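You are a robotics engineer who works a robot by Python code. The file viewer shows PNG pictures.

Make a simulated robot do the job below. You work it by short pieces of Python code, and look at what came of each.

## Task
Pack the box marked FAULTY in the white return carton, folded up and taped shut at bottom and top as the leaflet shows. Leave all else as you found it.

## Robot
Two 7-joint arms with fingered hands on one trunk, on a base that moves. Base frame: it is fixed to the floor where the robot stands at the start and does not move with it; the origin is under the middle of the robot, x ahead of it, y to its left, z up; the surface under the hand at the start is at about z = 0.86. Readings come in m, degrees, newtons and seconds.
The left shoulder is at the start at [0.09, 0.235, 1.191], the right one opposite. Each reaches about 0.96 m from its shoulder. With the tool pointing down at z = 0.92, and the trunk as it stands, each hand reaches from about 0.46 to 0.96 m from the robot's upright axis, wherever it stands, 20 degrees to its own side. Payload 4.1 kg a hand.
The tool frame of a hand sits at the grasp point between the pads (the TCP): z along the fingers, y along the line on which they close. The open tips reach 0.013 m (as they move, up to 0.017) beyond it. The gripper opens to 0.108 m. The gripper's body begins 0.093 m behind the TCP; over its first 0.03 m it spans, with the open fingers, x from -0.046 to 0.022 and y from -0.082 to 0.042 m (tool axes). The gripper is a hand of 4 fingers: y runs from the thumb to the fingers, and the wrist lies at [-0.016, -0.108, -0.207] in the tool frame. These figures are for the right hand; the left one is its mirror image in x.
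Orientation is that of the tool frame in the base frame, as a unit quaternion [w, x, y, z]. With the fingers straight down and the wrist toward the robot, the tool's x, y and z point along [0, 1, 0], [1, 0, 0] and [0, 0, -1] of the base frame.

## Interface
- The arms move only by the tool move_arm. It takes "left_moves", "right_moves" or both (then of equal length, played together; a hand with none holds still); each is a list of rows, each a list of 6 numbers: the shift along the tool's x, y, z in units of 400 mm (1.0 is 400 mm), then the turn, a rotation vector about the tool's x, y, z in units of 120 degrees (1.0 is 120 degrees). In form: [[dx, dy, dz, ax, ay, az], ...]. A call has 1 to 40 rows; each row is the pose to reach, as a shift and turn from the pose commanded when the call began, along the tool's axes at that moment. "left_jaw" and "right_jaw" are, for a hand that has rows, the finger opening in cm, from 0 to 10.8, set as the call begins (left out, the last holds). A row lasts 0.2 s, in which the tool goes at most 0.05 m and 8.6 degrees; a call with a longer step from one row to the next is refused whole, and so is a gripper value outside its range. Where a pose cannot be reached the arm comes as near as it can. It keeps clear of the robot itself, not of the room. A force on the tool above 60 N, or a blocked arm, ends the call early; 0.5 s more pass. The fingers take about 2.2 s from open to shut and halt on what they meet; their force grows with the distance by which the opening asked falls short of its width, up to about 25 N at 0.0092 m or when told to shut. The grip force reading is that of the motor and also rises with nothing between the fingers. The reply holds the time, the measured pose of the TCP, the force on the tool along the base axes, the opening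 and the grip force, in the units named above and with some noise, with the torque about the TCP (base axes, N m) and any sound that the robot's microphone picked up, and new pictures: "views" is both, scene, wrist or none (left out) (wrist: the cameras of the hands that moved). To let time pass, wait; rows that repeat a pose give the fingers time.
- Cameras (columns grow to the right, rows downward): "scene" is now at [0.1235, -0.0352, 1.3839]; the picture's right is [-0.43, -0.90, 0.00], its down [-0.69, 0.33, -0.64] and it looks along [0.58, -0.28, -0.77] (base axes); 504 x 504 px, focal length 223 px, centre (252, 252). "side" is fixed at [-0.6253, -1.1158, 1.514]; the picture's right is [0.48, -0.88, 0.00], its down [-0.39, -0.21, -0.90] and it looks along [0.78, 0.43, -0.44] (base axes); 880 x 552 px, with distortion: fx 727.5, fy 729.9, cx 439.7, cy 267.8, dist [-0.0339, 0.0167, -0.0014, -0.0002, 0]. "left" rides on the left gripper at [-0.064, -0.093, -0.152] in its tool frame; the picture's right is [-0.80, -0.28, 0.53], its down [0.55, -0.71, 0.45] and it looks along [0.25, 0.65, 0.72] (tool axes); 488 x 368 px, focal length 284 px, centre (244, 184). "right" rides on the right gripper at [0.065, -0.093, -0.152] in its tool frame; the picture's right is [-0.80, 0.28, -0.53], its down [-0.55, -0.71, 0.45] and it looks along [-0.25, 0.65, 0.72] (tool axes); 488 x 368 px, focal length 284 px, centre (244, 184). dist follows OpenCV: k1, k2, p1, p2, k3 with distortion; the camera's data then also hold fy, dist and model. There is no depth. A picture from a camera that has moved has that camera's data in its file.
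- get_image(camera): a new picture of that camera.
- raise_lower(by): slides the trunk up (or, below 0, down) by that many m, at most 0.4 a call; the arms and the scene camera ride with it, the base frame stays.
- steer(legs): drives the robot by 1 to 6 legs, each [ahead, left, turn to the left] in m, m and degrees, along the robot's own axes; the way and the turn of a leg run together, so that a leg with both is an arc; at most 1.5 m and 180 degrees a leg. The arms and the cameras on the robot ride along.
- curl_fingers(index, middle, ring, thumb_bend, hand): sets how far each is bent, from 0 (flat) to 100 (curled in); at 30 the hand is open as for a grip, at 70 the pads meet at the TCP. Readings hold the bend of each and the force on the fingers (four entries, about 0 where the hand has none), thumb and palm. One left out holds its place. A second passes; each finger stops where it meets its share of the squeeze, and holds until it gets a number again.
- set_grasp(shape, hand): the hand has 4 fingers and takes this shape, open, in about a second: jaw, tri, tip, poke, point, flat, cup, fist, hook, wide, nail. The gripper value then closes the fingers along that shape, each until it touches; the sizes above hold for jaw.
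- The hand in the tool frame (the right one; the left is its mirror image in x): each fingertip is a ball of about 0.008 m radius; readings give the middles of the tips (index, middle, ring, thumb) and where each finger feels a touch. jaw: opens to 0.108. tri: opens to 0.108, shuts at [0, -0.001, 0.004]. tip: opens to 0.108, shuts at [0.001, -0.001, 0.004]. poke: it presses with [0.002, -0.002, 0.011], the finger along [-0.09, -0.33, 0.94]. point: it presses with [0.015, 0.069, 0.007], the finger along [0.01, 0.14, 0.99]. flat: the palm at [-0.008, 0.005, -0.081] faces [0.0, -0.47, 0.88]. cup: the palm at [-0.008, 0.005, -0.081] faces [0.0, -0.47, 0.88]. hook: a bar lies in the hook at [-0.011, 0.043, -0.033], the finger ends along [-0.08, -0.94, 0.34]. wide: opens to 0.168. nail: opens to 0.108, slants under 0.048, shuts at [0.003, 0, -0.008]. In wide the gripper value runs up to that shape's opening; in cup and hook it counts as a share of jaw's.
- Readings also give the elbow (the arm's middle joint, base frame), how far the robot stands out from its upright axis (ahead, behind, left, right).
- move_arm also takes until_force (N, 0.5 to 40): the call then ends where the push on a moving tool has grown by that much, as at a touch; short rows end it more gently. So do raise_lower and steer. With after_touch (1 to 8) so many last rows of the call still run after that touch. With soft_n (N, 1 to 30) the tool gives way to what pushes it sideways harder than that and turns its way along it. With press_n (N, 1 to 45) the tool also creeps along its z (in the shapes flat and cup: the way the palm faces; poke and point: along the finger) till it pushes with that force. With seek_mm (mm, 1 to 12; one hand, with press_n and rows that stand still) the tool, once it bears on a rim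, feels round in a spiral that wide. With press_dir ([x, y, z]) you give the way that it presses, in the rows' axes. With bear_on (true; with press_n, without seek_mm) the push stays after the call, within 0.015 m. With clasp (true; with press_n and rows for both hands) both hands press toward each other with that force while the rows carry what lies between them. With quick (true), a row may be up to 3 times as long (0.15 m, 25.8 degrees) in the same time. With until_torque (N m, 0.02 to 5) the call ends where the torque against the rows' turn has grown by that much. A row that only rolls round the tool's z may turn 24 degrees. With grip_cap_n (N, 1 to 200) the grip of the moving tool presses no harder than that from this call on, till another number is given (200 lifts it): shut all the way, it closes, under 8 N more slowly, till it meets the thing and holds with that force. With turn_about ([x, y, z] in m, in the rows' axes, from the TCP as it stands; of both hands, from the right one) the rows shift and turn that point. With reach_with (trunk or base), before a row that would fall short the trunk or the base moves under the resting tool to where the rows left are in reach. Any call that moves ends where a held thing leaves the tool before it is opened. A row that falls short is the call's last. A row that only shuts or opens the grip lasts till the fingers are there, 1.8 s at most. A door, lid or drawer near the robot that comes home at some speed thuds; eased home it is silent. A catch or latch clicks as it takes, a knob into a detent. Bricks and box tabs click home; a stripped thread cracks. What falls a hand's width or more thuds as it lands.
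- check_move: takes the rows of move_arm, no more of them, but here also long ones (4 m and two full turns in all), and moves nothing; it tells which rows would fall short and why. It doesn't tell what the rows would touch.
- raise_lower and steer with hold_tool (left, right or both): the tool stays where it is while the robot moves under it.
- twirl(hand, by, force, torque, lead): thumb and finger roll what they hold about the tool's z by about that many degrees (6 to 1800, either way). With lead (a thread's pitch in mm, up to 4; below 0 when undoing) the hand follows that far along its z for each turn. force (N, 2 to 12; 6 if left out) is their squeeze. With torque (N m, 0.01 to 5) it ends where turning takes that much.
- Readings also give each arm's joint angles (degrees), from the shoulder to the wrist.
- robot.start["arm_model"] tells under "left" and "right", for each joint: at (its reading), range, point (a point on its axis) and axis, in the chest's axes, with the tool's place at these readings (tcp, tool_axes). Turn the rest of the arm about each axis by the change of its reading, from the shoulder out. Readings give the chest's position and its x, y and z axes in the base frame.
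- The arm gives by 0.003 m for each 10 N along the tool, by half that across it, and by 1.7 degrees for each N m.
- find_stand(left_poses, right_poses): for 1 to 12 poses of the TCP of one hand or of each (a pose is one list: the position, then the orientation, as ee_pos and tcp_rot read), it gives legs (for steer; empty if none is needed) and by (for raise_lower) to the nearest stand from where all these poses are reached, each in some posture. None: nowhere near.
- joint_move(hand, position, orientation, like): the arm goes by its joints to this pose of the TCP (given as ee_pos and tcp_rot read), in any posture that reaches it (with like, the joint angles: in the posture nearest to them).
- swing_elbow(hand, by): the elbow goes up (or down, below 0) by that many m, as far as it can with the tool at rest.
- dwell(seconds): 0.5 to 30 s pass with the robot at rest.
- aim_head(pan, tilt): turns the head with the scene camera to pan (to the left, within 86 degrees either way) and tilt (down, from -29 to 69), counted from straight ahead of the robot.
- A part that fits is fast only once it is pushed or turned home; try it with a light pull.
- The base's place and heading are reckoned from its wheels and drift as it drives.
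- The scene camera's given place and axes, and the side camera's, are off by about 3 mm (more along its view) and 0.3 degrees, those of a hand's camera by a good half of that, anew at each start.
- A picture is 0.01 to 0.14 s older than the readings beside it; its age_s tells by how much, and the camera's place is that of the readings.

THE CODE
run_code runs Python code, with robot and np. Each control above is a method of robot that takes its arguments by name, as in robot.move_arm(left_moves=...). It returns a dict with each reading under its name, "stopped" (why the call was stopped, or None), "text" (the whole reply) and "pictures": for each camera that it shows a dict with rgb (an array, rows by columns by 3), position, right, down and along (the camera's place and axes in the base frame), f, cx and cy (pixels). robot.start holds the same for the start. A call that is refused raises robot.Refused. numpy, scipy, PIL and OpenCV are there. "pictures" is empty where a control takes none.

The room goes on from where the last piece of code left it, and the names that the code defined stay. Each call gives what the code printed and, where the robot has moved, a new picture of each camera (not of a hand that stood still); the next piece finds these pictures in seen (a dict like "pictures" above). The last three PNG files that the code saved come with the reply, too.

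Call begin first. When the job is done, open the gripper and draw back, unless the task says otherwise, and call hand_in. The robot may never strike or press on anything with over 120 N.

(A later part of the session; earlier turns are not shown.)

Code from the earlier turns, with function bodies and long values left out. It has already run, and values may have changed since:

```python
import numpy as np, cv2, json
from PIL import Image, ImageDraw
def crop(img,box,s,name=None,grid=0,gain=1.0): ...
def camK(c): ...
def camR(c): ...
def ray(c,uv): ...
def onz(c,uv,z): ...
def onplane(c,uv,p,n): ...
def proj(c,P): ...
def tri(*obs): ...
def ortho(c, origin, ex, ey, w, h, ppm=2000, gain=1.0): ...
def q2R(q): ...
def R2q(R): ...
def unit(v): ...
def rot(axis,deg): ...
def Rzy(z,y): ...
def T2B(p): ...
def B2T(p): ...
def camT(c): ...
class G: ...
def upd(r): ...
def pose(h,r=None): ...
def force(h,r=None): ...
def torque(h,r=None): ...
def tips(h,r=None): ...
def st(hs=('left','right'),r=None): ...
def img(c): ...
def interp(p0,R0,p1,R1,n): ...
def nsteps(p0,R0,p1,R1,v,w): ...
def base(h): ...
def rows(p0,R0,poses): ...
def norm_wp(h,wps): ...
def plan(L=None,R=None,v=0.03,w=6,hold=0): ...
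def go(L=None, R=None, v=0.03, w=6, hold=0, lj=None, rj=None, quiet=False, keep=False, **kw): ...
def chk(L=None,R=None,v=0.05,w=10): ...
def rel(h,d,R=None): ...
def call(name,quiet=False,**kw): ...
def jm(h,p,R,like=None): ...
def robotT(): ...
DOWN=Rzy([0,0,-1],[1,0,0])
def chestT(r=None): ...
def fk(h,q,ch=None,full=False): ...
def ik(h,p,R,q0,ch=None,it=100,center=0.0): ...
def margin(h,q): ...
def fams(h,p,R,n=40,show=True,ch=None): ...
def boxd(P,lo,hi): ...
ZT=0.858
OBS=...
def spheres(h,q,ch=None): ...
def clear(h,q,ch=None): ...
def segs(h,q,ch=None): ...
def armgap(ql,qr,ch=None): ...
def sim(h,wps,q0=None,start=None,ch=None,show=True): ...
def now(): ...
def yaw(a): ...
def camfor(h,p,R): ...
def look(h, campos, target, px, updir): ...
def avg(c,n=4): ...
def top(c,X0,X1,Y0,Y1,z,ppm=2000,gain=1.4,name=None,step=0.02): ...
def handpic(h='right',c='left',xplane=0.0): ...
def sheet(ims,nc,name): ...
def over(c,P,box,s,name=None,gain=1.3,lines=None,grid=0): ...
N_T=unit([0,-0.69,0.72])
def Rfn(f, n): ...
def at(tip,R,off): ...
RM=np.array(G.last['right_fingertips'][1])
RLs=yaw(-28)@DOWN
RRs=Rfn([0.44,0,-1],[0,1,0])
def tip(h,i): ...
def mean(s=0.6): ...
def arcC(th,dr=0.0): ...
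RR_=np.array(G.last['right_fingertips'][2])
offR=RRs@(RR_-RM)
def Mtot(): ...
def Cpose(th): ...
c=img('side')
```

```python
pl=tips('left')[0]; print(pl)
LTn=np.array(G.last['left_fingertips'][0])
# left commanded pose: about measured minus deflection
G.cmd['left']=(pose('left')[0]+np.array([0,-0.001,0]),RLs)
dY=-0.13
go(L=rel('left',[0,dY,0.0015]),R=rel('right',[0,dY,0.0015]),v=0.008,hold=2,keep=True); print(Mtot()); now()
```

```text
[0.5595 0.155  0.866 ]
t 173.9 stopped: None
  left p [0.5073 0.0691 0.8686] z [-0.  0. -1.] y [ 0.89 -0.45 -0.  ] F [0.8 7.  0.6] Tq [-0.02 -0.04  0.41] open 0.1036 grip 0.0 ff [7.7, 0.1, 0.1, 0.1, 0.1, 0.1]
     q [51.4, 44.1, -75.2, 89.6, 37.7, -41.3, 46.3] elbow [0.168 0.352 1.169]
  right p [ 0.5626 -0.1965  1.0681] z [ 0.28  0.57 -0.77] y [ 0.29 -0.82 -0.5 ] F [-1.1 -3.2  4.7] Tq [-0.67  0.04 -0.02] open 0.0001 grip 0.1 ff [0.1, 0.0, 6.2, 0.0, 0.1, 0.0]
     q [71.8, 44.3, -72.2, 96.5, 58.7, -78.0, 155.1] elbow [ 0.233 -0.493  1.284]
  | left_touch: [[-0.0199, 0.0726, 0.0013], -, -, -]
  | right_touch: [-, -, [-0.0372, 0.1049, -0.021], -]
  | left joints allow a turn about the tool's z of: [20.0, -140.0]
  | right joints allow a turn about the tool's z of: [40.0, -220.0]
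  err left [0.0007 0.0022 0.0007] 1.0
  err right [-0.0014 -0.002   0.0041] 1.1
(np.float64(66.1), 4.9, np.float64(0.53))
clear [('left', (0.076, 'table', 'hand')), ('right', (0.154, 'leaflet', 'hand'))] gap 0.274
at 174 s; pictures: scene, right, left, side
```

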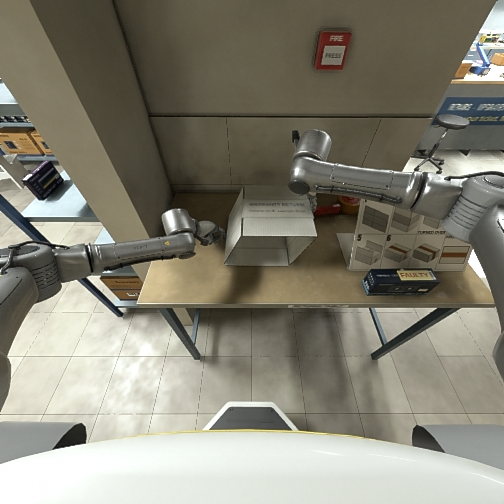

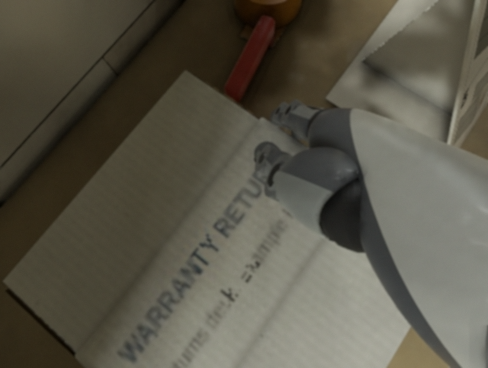

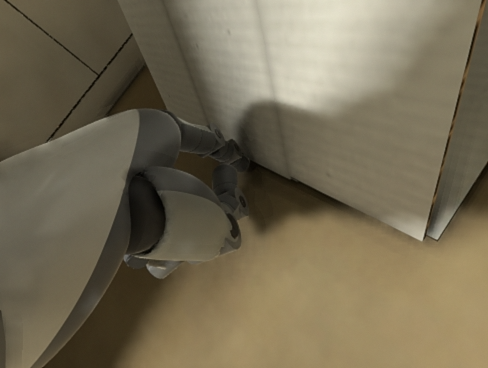

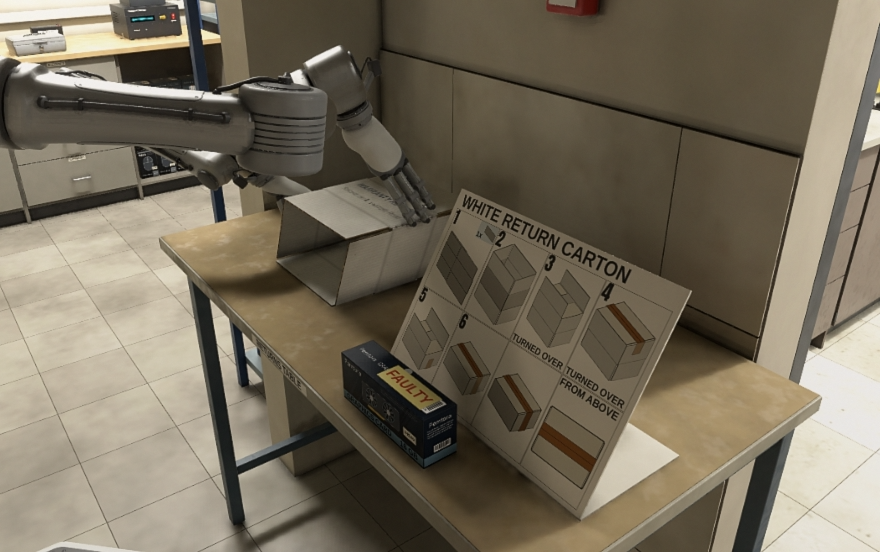

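```python
pLt=G.cmd['left'][0]+RLs@LTn
dr=0.0015
def Cpose(th):
    lean=np.interp(th,[33,65,90,120],[0,11.2,27,40]); R=rot([1,0,0],-lean)@RRs
    a=np.radians(th)
    return at(arcC(th,0.0005)+offR+[0,dY,0]+dr*np.array([0,-np.cos(a),np.sin(a)]),R,RR_)
for th,ll in ((72,7),(79,14),(86,20),(93,25),(99,27),(105,27)):
    go(L=at(pLt,rot([1,0,0],-ll)@RLs,LTn),R=Cpose(th),v=0.007,w=3,hold=3,keep=True,quiet=True)
    F=force('right'); a=np.radians(th); Fr=F@np.array([0,-np.cos(a),np.sin(a)]); Ft=-F@np.array([0,np.sin(a),np.cos(a)])
    print(th,Mtot(),'Fr',round(Fr,1),'M',round(Ft*0.168,2),force('left').round(1),F.round(1),G.last['left_finger forces'],G.last['right_finger forces'],G.last.get('right_touch'))
    dr+=np.clip((Fr-6)*0.0005,-0.002,0.003)
    if np.linalg.norm(F)>18 or max(G.last['right_finger forces'])<0.4 or G.last['stopped']: break
now()
c=img('side'); crop(c,(230,100,470,320),5,'a.png',gain=1.3)
```

```text
72 (np.float64(74.6), 5.7, np.float64(0.68)) Fr 6.7 M 0.22 [-0.7  5.6  0.1] [-1.5 -3.3  6. ] [5.4, 0.0, 0.0, 0.0, 0.1, 0.0] [0.0, 0.0, 6.6, 0.0, 0.0, 0.1] [None, None, [-0.0375, 0.1057, -0.0217], None]
79 (np.float64(82.9), 6.3, np.float64(0.81)) Fr 8.0 M 0.22 [ 0.1  3.8 -1.3] [-0.8 -2.8  7.6] [4.3, 0.0, 0.0, 0.1, 0.0, 0.1] [0.0, 0.0, 7.3, 0.0, 0.1, 0.0] [None, None, [-0.0343, 0.1008, -0.0177], None]
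86 (np.float64(91.4), 1.5, np.float64(0.21)) Fr 0.6 M 0.24 [-0.4 -0.4 -0.7] [-0.8 -1.4  0.5] [0.0, 0.1, 0.0, 0.1, 0.0, 0.0] [0.0, 0.0, 1.4, 0.0, 0.0, 0.0] [None, None, [-0.035, 0.0986, -0.0221], None]
93 (np.float64(97.0), 1.2, np.float64(0.18)) Fr 1.0 M 0.14 [-0.3 -0.   0. ] [ 0.9 -0.8  1. ] [0.3, 0.0, 0.0, 0.0, 0.1, 0.0] [0.0, 0.0, 1.2, 0.1, 0.1, 0.0] [None, None, [-0.0346, 0.1007, -0.0251], None]
99 (np.float64(104.8), 1.5, np.float64(0.23)) Fr 1.7 M 0.14 [0.7 0.2 0.4] [ 0.2 -0.5  1.8] [0.0, 0.0, 0.0, 0.0, 0.0, 0.1] [0.0, 0.0, 1.5, 0.0, 0.0, 0.0] [None, None, [-0.0366, 0.093, -0.0232], None]
105 (np.float64(109.0), -0.1, np.float64(-0.01)) Fr -0.2 M 0.0 [ 0.8 -0.2  0.9] [-0.2 -0.1 -0.2] [0.2, 0.0, 0.0, 0.0, 0.1, 0.0] [0.0, 0.1, 1.0, 0.1, 0.1, 0.0] [None, None, [-0.0349, 0.0983, -0.0267], None]
clear [('left', (0.04, 'table', 'hand')), ('right', (0.226, 'table', 'hand'))] gap 0.187
at 185 s; pictures: scene, right, left, side, a.png
```

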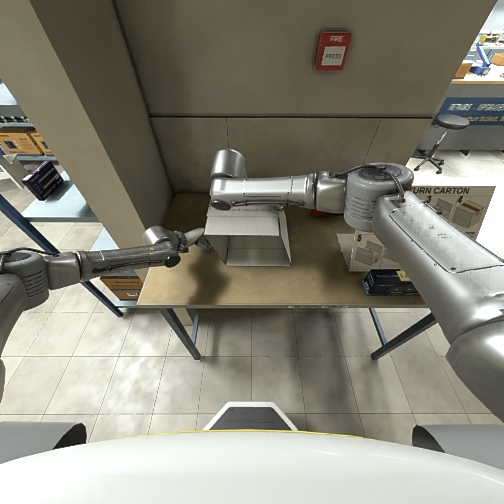

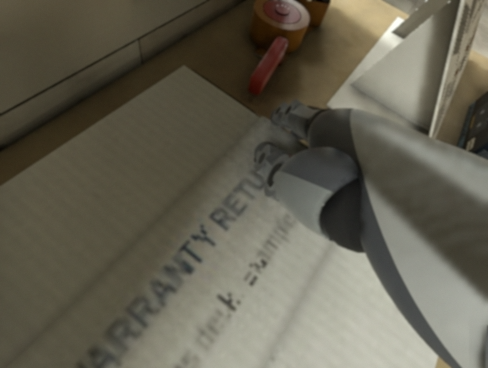

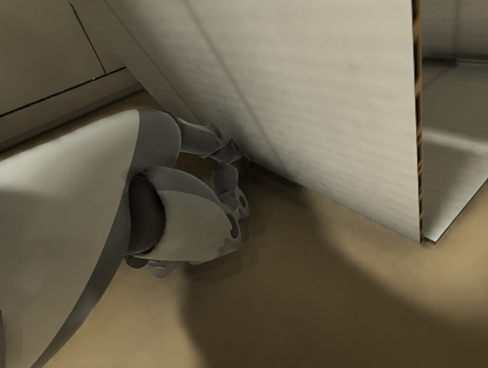

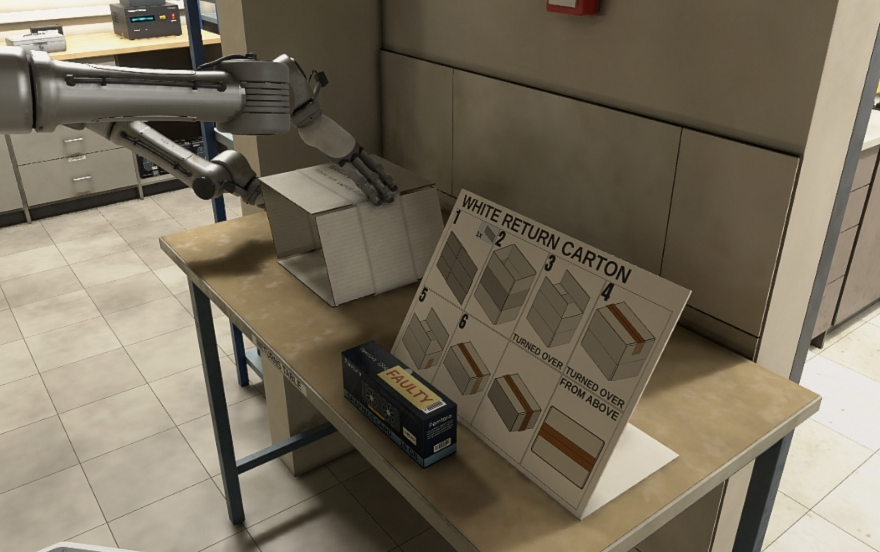

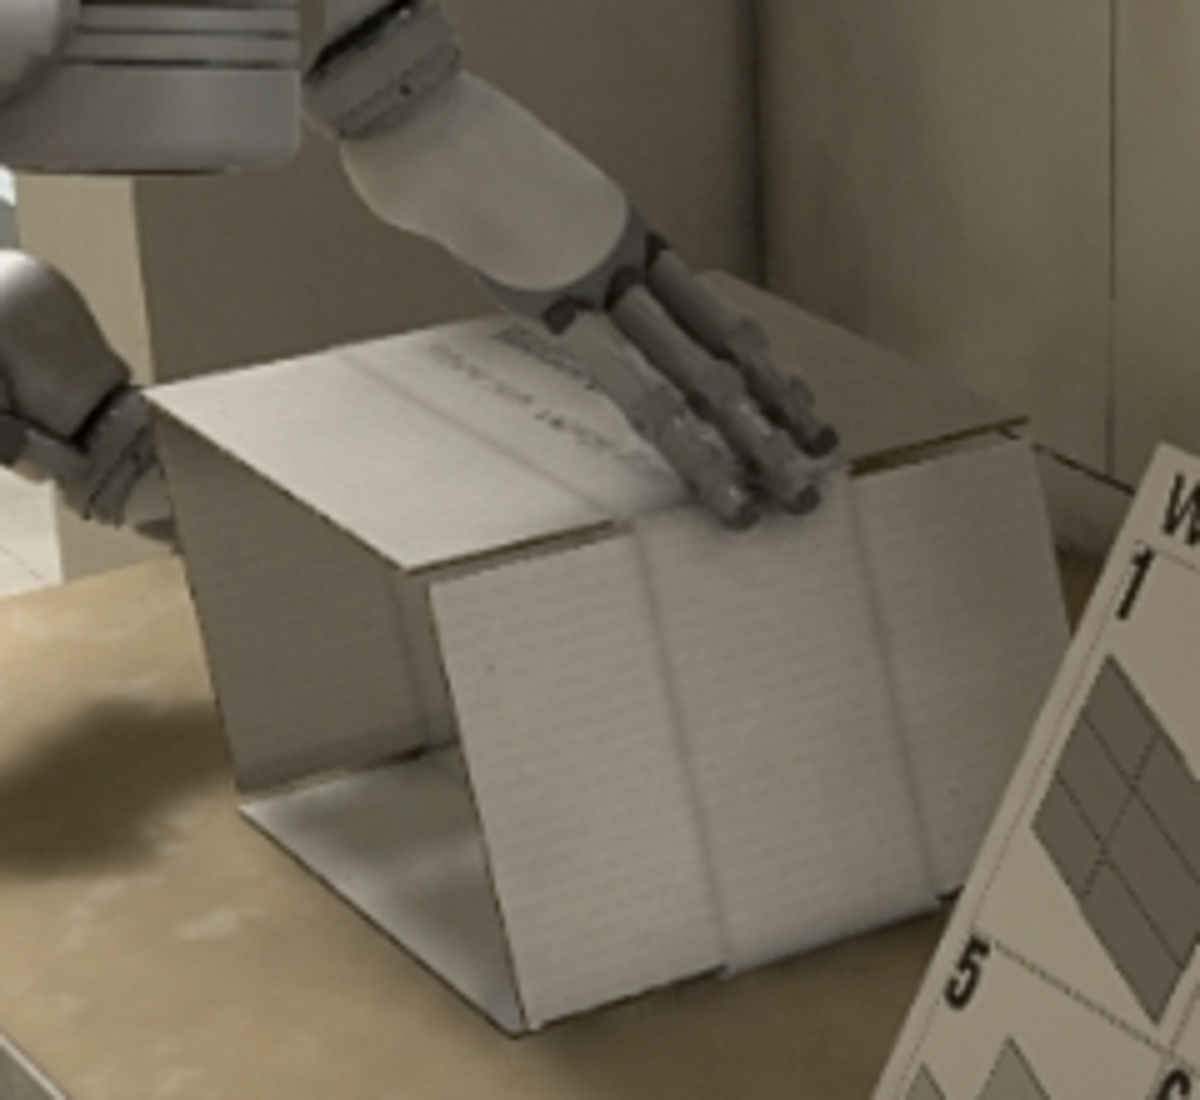

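```python
def front(c,X,Y0,Y1,z0,z1,ppm=3000,gain=1.3,name=None,step=0.02):
    im=Image.fromarray(ortho(c,[X,Y1,z1],[0,-1,0],[0,0,-1],Y1-Y0,z1-z0,ppm,gain)); d=ImageDraw.Draw(im)
    for z in np.arange(np.ceil(z0/step)*step,z1,step):
        d.text((2,(z1-z)*ppm-5),'%.2f'%z,fill=(255,255,0))
        for y in np.arange(np.ceil(Y0/step)*step,Y1,step):
            u,v=(Y1-y)*ppm,(z1-z)*ppm; d.line([(u-2,v),(u+2,v)],fill=(0,255,255)); d.line([(u,v-2),(u,v+2)],fill=(0,255,255))
    for y in np.arange(np.ceil(Y0/step)*step,Y1,step): d.text(((Y1-y)*ppm-12,2),'%.2f'%y,fill=(255,255,0))
    if name: im.save(name)
    return im
ims=[front(img('side'),0.435,-0.32,0.12,0.84,1.06,1800)]
for th in (98,91,84,77,70):
    go(R=Cpose(th),v=0.007,w=3,hold=3,keep=True,quiet=True)
    print(th,force('right').round(1),G.last['left_finger forces'],G.last['right_finger forces'],G.last.get('right_touch'),dr)
    ims.append(front(img('side'),0.435,-0.32,0.12,0.84,1.06,1800))
    if max(G.last['right_finger forces'])<0.25: break
sheet(ims,2,'a.png')
```

```text
98 [ 0.  -0.3  0.1] [0.1, 0.0, 0.0, 0.0, 0.0, 0.1] [0.0, 0.0, 0.4, 0.0, 0.0, 0.1] [None, None, [-0.0343, 0.0934, -0.0286], None] -0.0051416546681673884
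91 [ 0.3 -0.6 -0.1] [0.0, 0.0, 0.0, 0.1, 0.0, 0.1] [0.0, 0.2, 0.1, 0.0, 0.1, 0.1] None -0.0051416546681673884
at 189 s; pictures: scene, right, side, a.png
```

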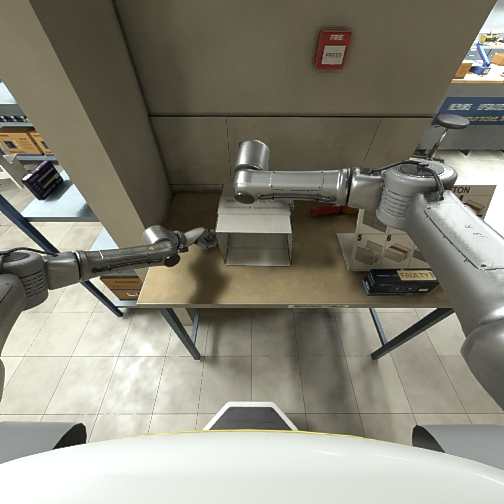

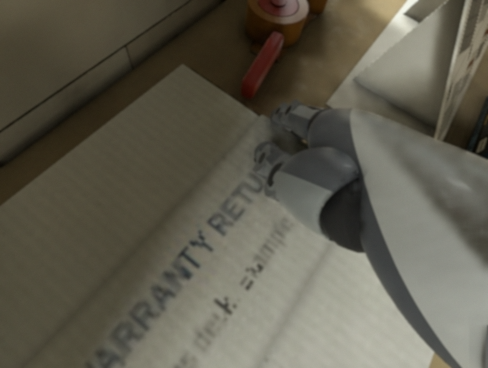

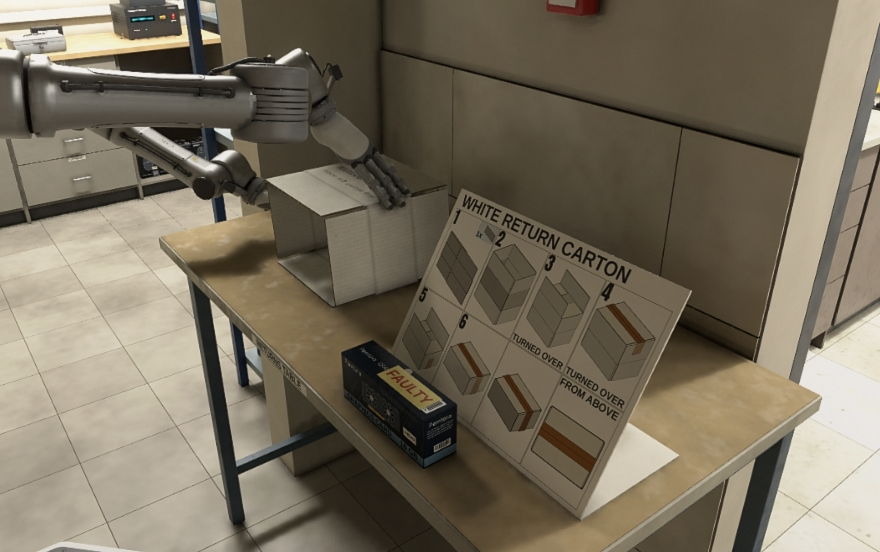

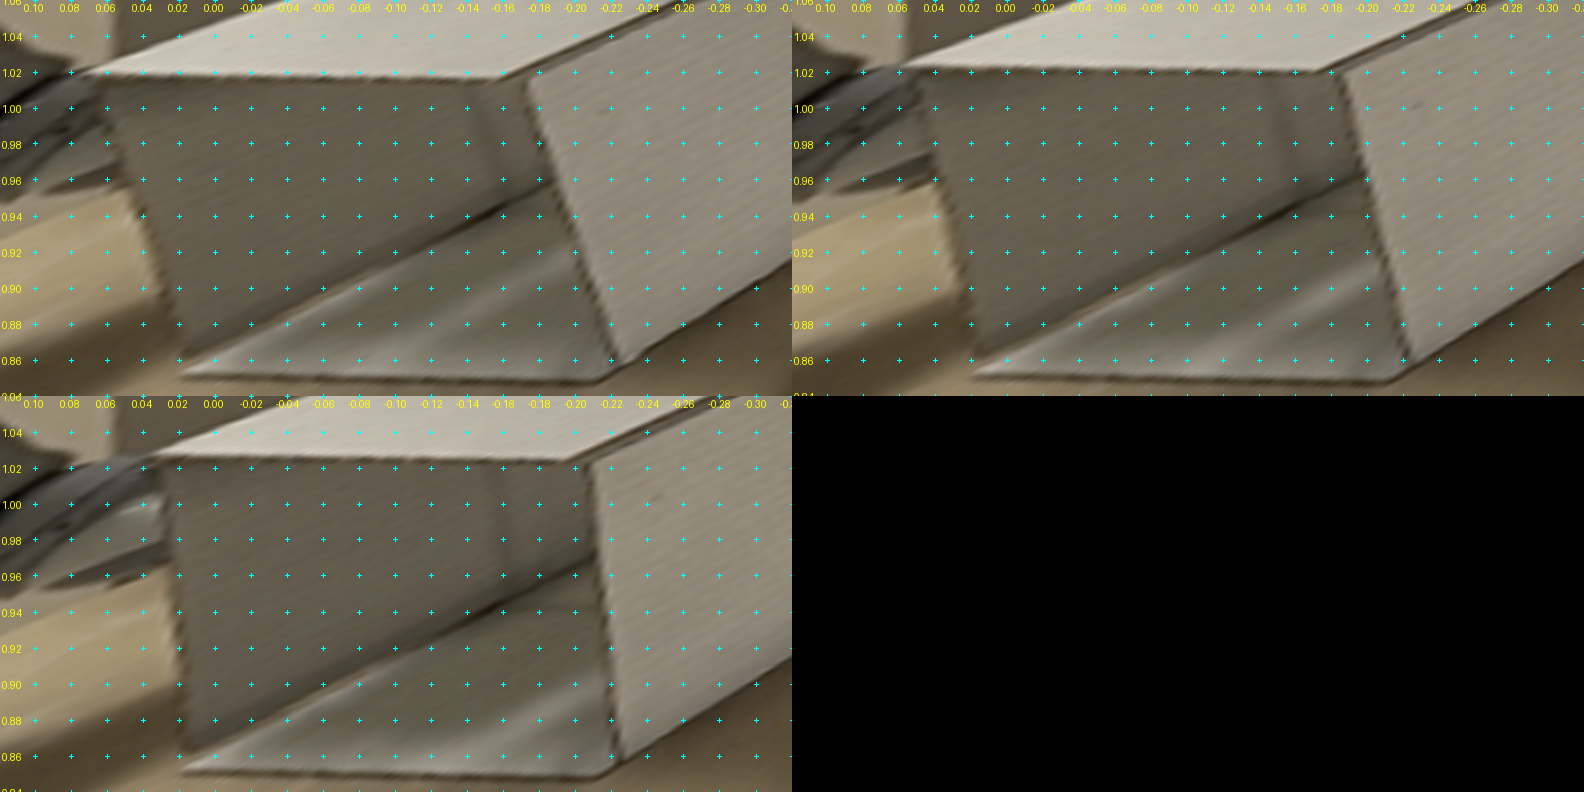

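```python
ims=[]
for th in (84,76):
    go(R=Cpose(th),v=0.005,w=3,hold=3,keep=True,quiet=True)
    print(th,force('right').round(1),G.last['right_finger forces'],G.last.get('right_touch'))
    ims.append(front(img('side'),0.435,-0.32,0.12,0.84,1.06,1800))
mean(3); ims.append(front(img('side'),0.435,-0.32,0.12,0.84,1.06,1800))
ims.append(front(img('scene'),0.432,-0.32,0.12,0.84,1.06,1800))
sheet(ims,2,'a.png')
```

```text
84 [-0.4  0.2  0.6] [0.0, 0.0, 0.2, 0.0, 0.0, 0.1] None
76 [ 0.3 -0.4 -0.4] [0.2, 0.0, 0.1, 0.0, 0.0, 0.1] None
at 196 s; pictures: scene, right, side, a.png
```

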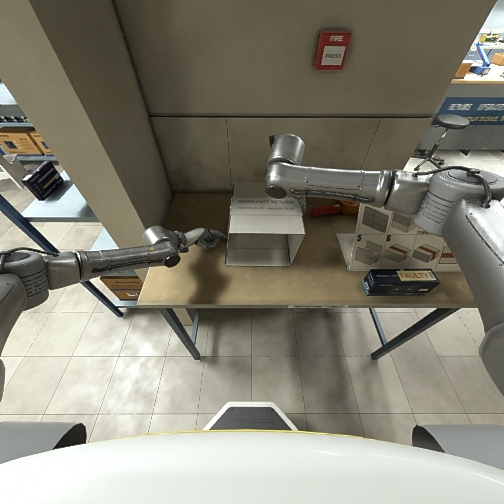

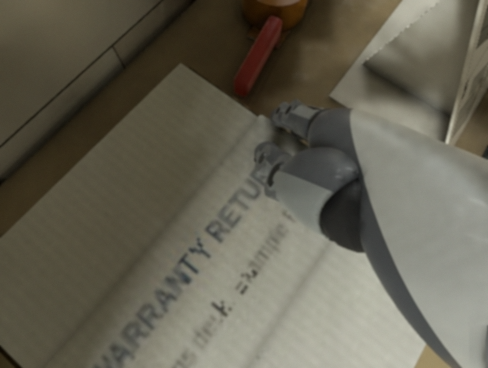

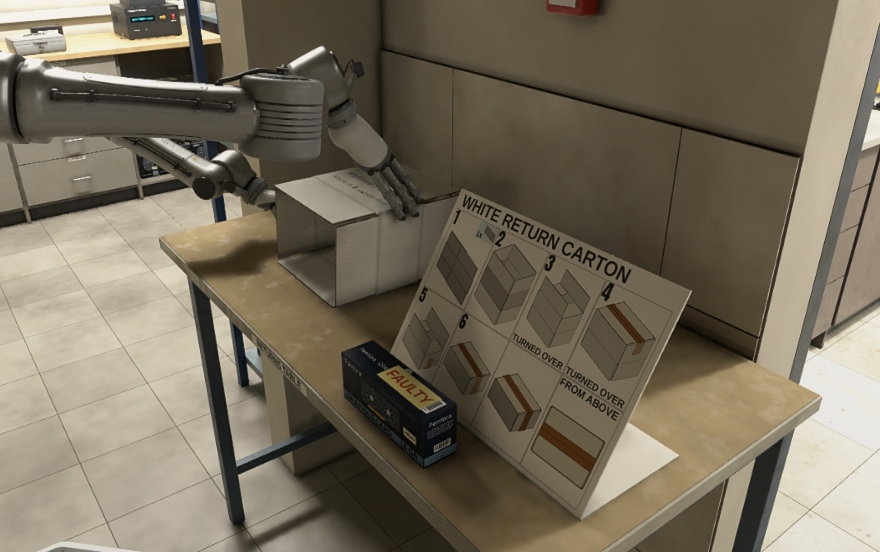

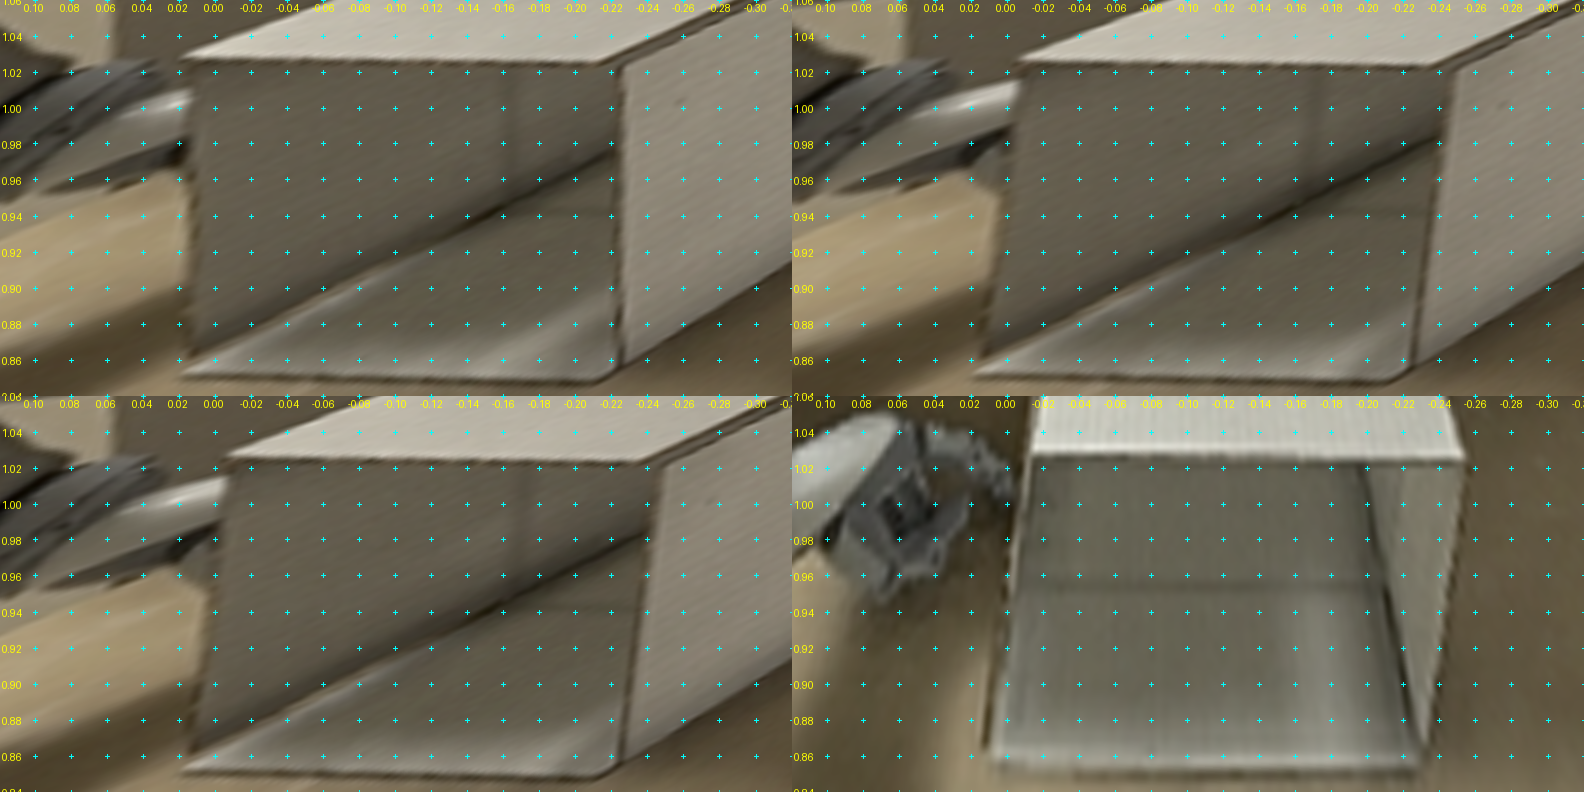

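```python
ims=[]
for th in (70,64,58):
    go(R=Cpose(th),v=0.005,w=3,hold=5,keep=True,quiet=True)
    print(th,force('right').round(1),G.last['right_finger forces'],G.last.get('right_touch'))
    ims.append(front(img('side'),0.435,-0.32,0.12,0.84,1.06,1800))
sheet(ims,2,'a.png')
```

```text
70 [-0.3  0.7  0.6] [0.1, 0.0, 0.1, 0.0, 0.0, 0.1] None
64 [-0.1  0.2 -0.1] [0.0, 0.0, 0.1, 0.0, 0.0, 0.0] None
58 [ 0.1 -0.5  1.2] [0.1, 0.1, 0.0, 0.0, 0.0, 0.0] None
at 201 s; pictures: scene, right, side, a.png
```

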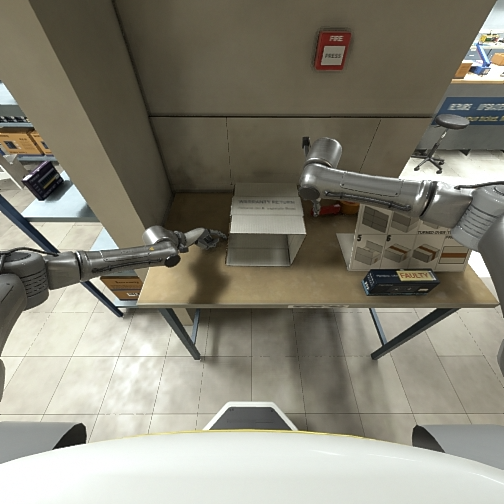

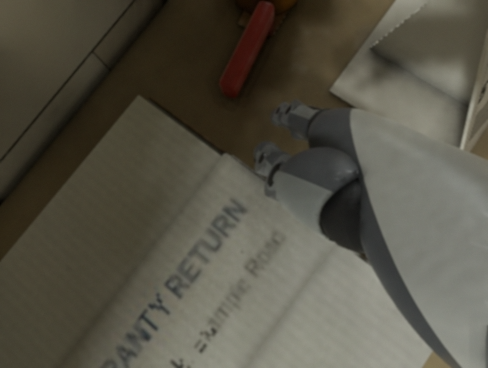

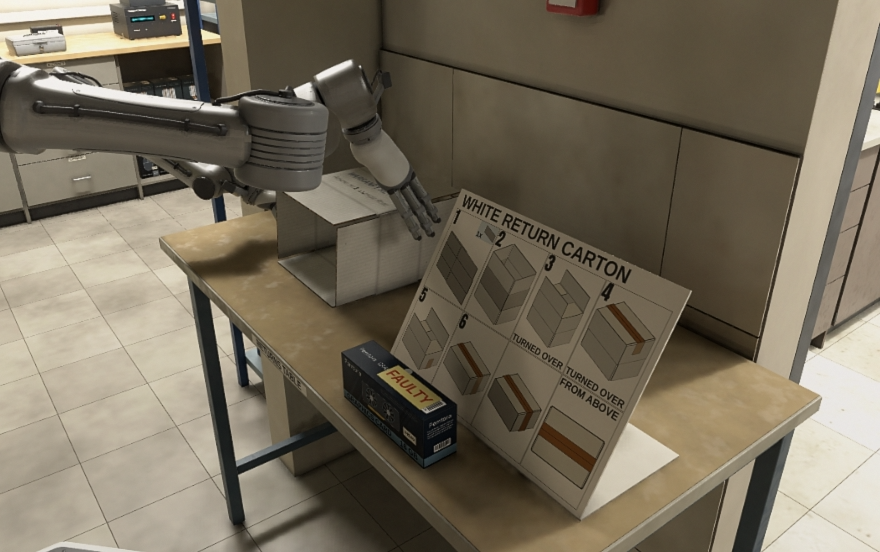

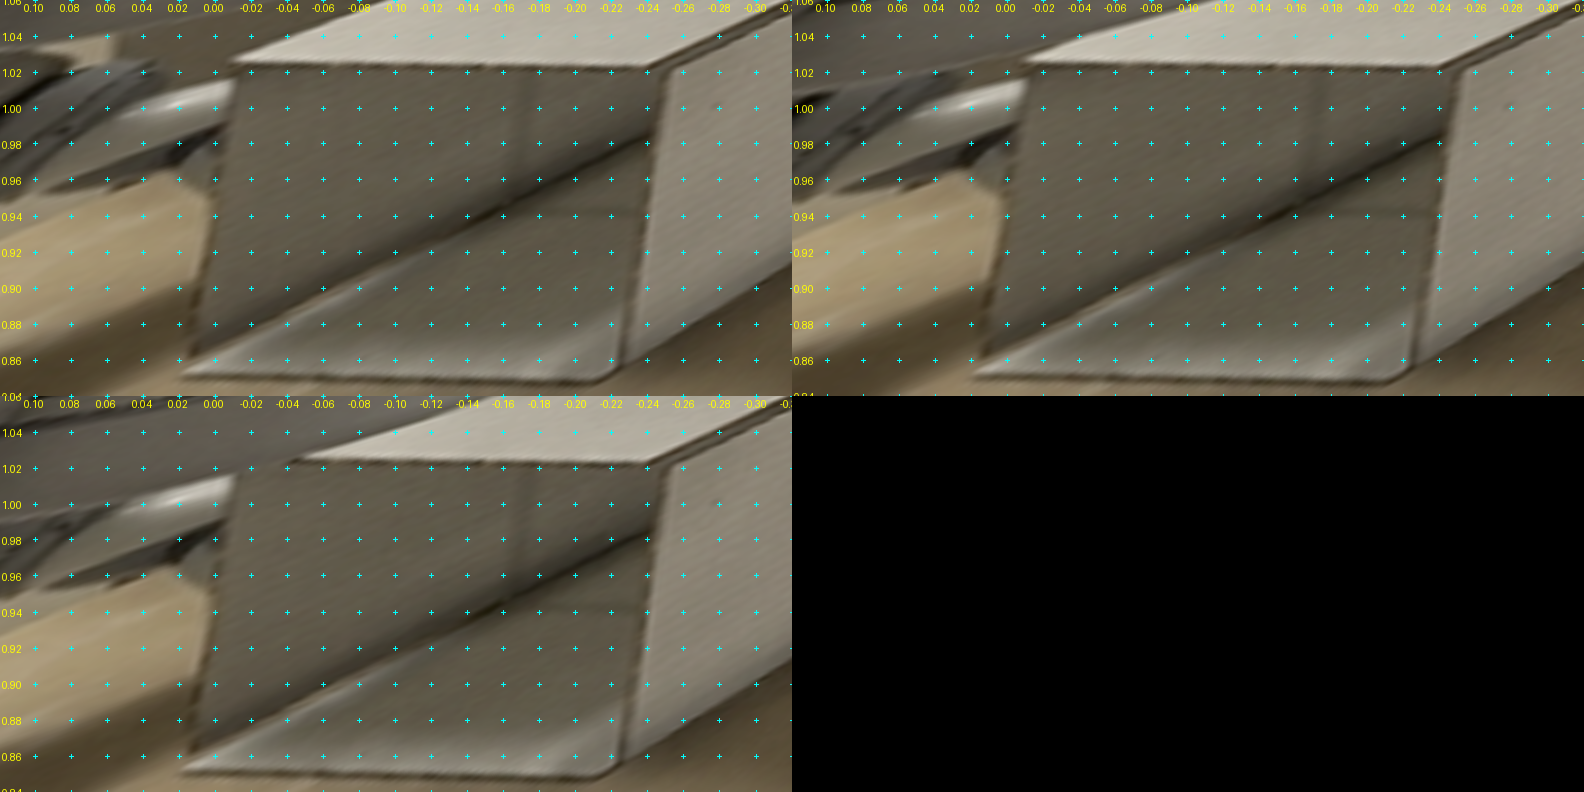

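```python
def overfold(tmax):
    go(R=[Cpose(t) for t in np.linspace(70,tmax,9)],v=0.008,w=3,hold=3,keep=True,quiet=True)
    print(force('right').round(1),G.last['left_finger forces'],G.last['right_finger forces'],G.last.get('right_touch')); now()
    i1=front(img('side'),0.435,-0.32,0.12,0.84,1.06,1800)
    go(R=[Cpose(t) for t in np.linspace(tmax-4,70,9)],v=0.006,w=3,hold=6,keep=True,quiet=True)
    sheet([i1,front(img('side'),0.435,-0.32,0.12,0.84,1.06,1800),front(img('scene'),0.432,-0.32,0.12,0.84,1.06,1800)],2,'a.png')
overfold(111)
```

```text
[ 0.5 -0.4  0.3] [1.8, 0.0, 0.0, 0.1, 0.0, 0.0] [0.1, 0.1, 0.9, 0.1, 0.0, 0.0] [None, None, [-0.035, 0.0933, -0.0268], None]
clear [('left', (0.041, 'table', 'hand')), ('right', (0.215, 'table', 'hand'))] gap 0.163
at 215 s; pictures: scene, right, side, a.png
```

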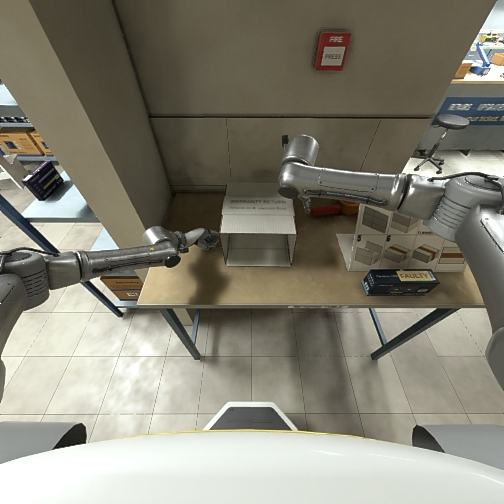

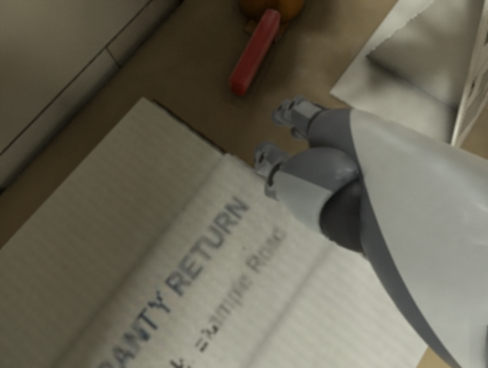

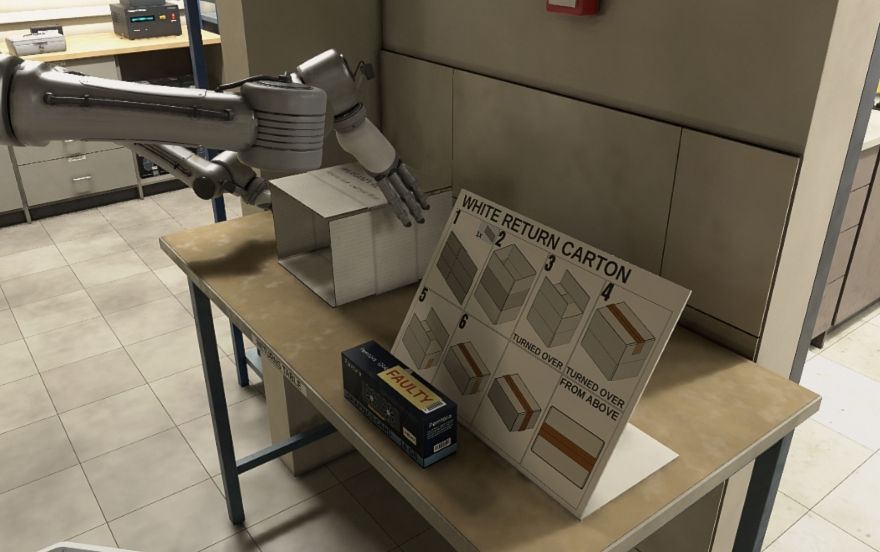

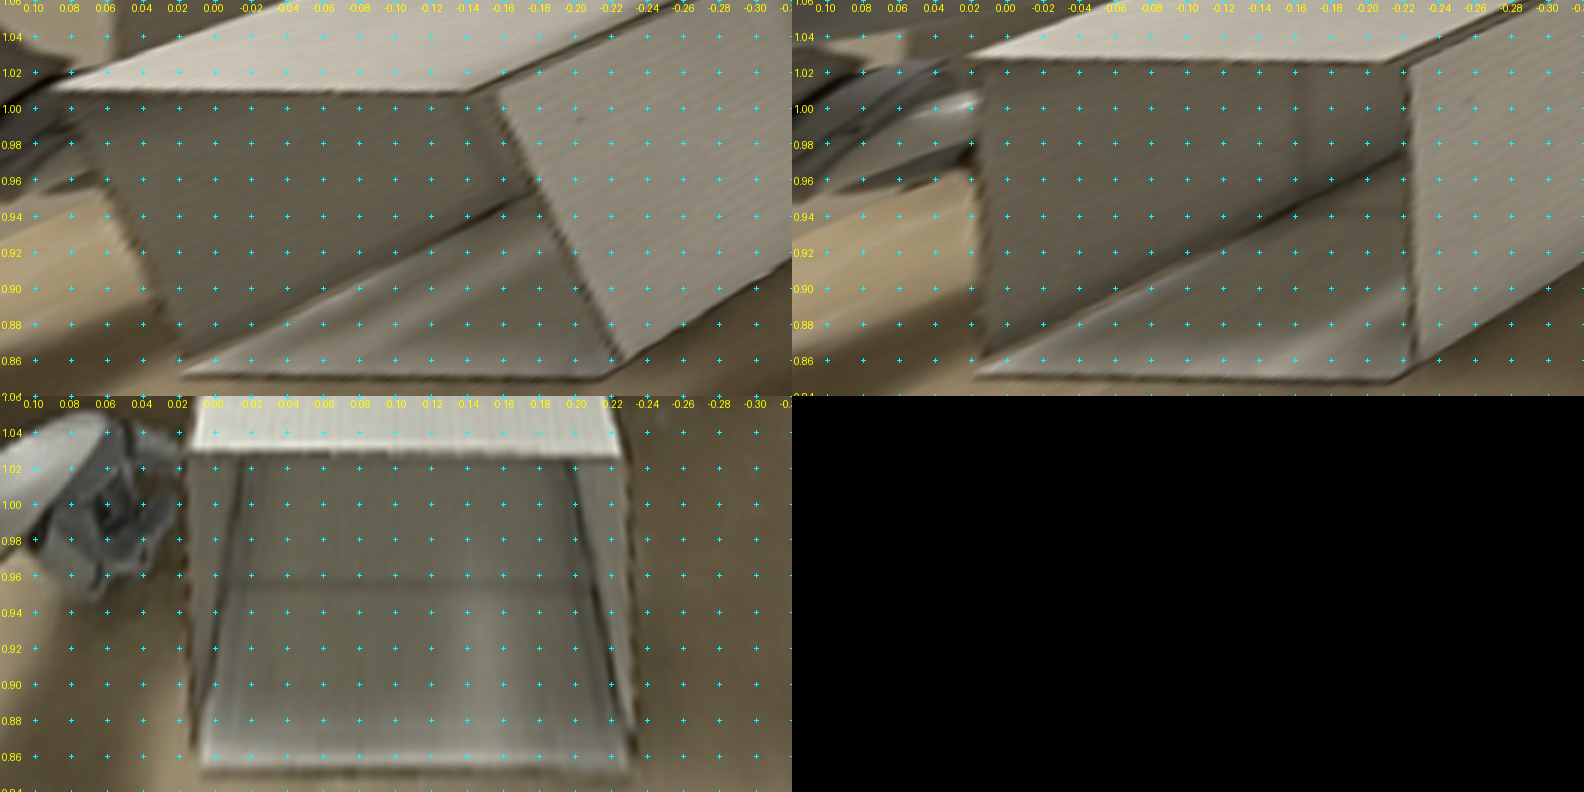

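```python
OBS['fbox']=lambda P:boxd(P,[0.308,-0.675,ZT],[0.368,-0.468,0.937])
G.cmd={'left':None,'right':None}
go(R=rel('right',[-0.03,-0.02,0.04]),L=rel('left',[-0.02,0.03,0.03]),quiet=True)
call('set_grasp',shape='point',hand='right',quiet=True); mean(1)
RTp=np.array(G.last['right_fingertips'][0]); LTp=np.array(G.last['left_fingertips'][0]); print(RTp,LTp)
MIR=np.diag([1,-1,1.]); MX=np.diag([-1,1,1.])
def mirR(R): return MIR@R@MX
RLp=rot([1,0,0],-20)@yaw(-25)@DOWN; RRp=mirR(RLp)
wl=[at([0.56,0.045,0.96],RLp,LTp),at([0.56,0.021,0.96],RLp,LTp),at([0.42,0.08,0.96],RLp,LTp)]
wr=[at([0.56,-0.28,1.03],RRp,RTp),at([0.56,-0.265,0.96],RRp,RTp),at([0.56,-0.24,0.96],RRp,RTp),at([0.42,-0.18,0.96],RRp,RTp)]
ql=sim('left',wl); qr=sim('right',wr)
def Rcl(h,a,n=None):
    a=np.radians(a); return Rzy([0,1 if h=='right' else -1,0],[np.cos(a),0,-np.sin(a)])
for h,q,y in (('left',ql[-1],0.085),('right',qr[-1],-0.185)):
    sim(h,[([0.42,y,0.943],Rcl(h,15)),([0.41,y,1.01],Rcl(h,15)),([0.39,y,1.03],Rcl(h,60)),([0.38,y,1.0],Rcl(h,105))],q0=q,start=fk(h,q))
```

```text
[0.0155 0.0685 0.0001] [-0.0153  0.0667 -0.0004]
left q [ 51.  54. -70.  96.  54. -26.  45.] margin 48 err 0.0 clear (0.055, 'lwall', 'wrist') elb [0.15 0.41 1.21]
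left q [ 50.  52. -69.  96.  50. -29.  47.] margin 48 err 0.0 clear (0.07, 'lwall', 'wrist') elb [0.15 0.4  1.2 ]
left q [ 31.  67. -61. 120.  34. -30.  57.] margin 24 err 0.0 clear (0.09, 'lwall', 'wrist') elb [0.04 0.48 1.2 ]
right q [ 69.  68. -92. 101.  66. -14.  47.] margin 20 err 0.0 clear (0.045, 'leaflet', 'hand') elb [ 0.15 -0.61  1.33]
right q [ 59.  61. -87.  95.  56. -13.  50.] margin 45 err 0.0 clear (0.036, 'leaflet', 'hand') elb [ 0.15 -0.6   1.27]
right q [ 57.  59. -83.  96.  52. -17.  53.] margin 48 err 0.0 clear (0.053, 'leaflet', 'wrist') elb [ 0.16 -0.59  1.25]
right q [ 36.  60. -68. 120.  22. -36.  70.] margin 24 err 0.0 clear (0.086, 'leaflet', 'hand') elb [ 0.08 -0.62  1.18]
left q [ 49.  58. -97.  94.  71.  36.  96.] margin 27 err 0.0 clear (0.029, 'table', 'wrist') elb [0.12 0.43 1.2 ]
left q [ 50.  66. -92. 106.  76.  28.  91.] margin 38 err 0.0 clear (0.062, 'table', 'wrist') elb [0.1  0.46 1.24]
left q [  80.   69. -125.  112.   60.   20.  154.] margin 18 err 0.0 clear (0.097, 'lwall', 'cam') elb [0.14 0.44 1.37]
left q [  96.   56. -147.  119.   80.   25.  172.] margin 0 err 0.101 clear (0.074, 'lwall', 'cam') elb [0.21 0.36 1.42]
right q [ 33.  51. -71.  97.  64.  16.  91.] margin 26 err 0.0 clear (0.008, 'fbox', 'wrist') elb [ 0.08 -0.58  1.12]
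right q [ 25.  52. -53. 109.  68.  -0.  84.] margin 35 err 0.0 clear (0.022, 'fbox', 'wrist') elb [ 0.04 -0.6   1.11]
right q [ 26.  53. -40. 117.  79. -40. 118.] margin 27 err 0.0 clear (0.058, 'fbox', 'wrist') elb [ 0.05 -0.6   1.12]
right q [ 37.  51. -43. 102. 109. -65. 134.] margin 29 err 0.0 clear (0.071, 'leaflet', 'wrist') elb [ 0.11 -0.58  1.15]
at 218 s; pictures: scene, right, left, side
```

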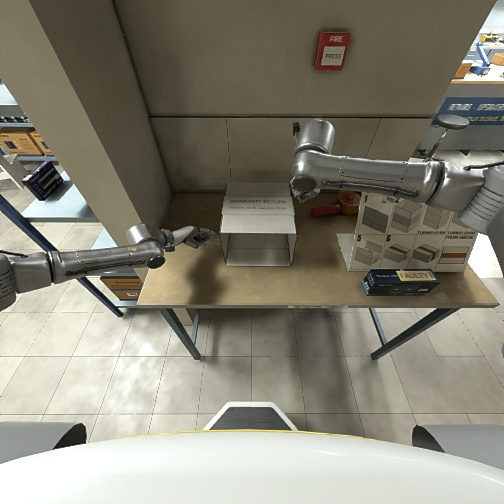

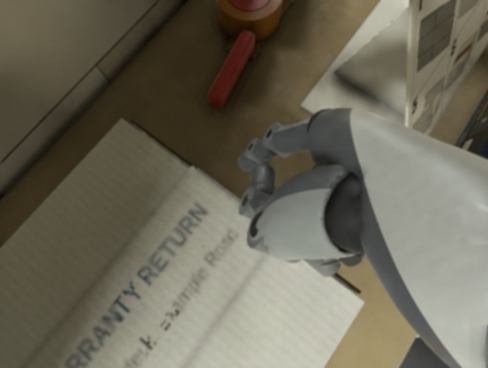

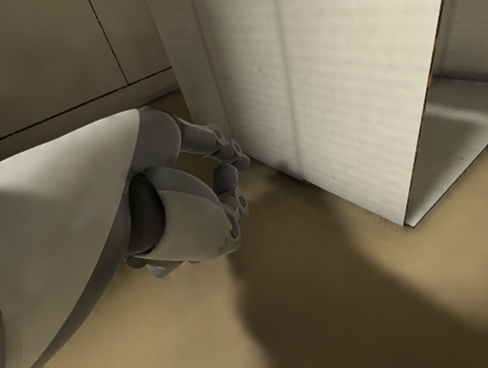

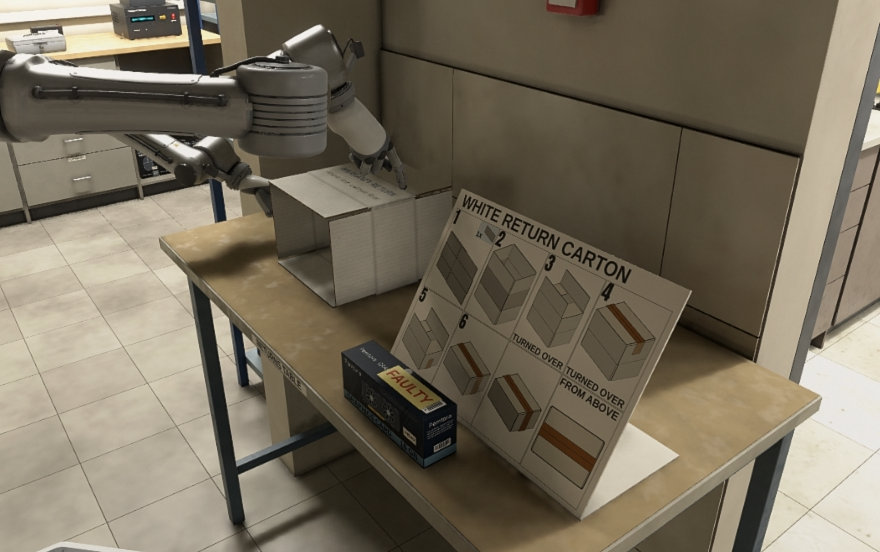

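```python
print(tips('right')[0],tips('left')[0])
wl=[at([0.565,0.045,0.955],RLp,LTp),at([0.565,0.03,0.955],RLp,LTp)]
wr=[at([0.565,-0.27,1.06],RRp,RTp),at([0.565,-0.25,0.955],RRp,RTp)]
go(L=wl,R=wr,v=0.02,keep=True); now()
def pinch2(F=2.5,step=0.0015,n=14,ax=np.array([0,1.,0])):
    for i in range(n):
        fl=sum(G.last['left_finger forces'][:5]); fr=sum(G.last['right_finger forces'][:5])
        if min(fl,fr)>F or max(fl,fr)>2.5*F: break
        s=step if min(fl,fr)<0.7 else step/3
        go(L=rel('left',-ax*s),R=rel('right',ax*s),hold=1,keep=True,quiet=True)
    print(i,G.last['left_finger forces'],G.last['right_finger forces'],tips('left')[0],tips('right')[0])
pinch2()
```

```text
[ 0.5672 -0.2534  1.074 ] [0.5372 0.0521 0.8979]
t 223.9 stopped: None
  left p [0.5127 0.0698 0.9404] z [-0.   -0.35 -0.94] y [ 0.91 -0.4   0.15] F [-0.5 -0.1 -0.2] Tq [-0.02  0.02 -0.01] open 0.1037 grip 0.1 ff [0.1, 0.0, 0.1, 0.0, 0.0, 0.0]
     q [51.3, 52.7, -70.6, 95.1, 52.9, -26.3, 45.4] elbow [0.149 0.398 1.198]
  right p [ 0.5114 -0.2917  0.9374] z [ 0.    0.34 -0.94] y [0.9  0.4  0.15] F [-0.1 -0.2 -0.5] Tq [ 0.03  0.03 -0.02] open 0.0002 grip 0.1 ff [0.0, 0.0, 0.1, 0.0, 0.0, 0.0]
     q [60.6, 59.8, -89.4, 94.3, 48.3, -12.1, 58.0] elbow [ 0.16  -0.595  1.263]
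  | left joints allow a turn about the tool's z of: [10.0, -170.0]
  | right joints allow a turn about the tool's z of: [180.0, -80.0]
  err left [0.0017 0.0004 0.0002] 0.4
  err right [ 0.0019 -0.0013 -0.003 ] 0.3
clear [('left', (0.06, 'lwall', 'wrist')), ('right', (0.045, 'leaflet', 'wrist'))] gap 0.378
8 [2.5, 0.0, 0.1, 0.1, 0.0, 0.0] [3.1, 0.0, 0.0, 0.1, 0.0, 0.0] [0.5672 0.0224 0.9559] [ 0.5643 -0.2432  0.9527]
at 228 s; pictures: scene, right, left, side
```

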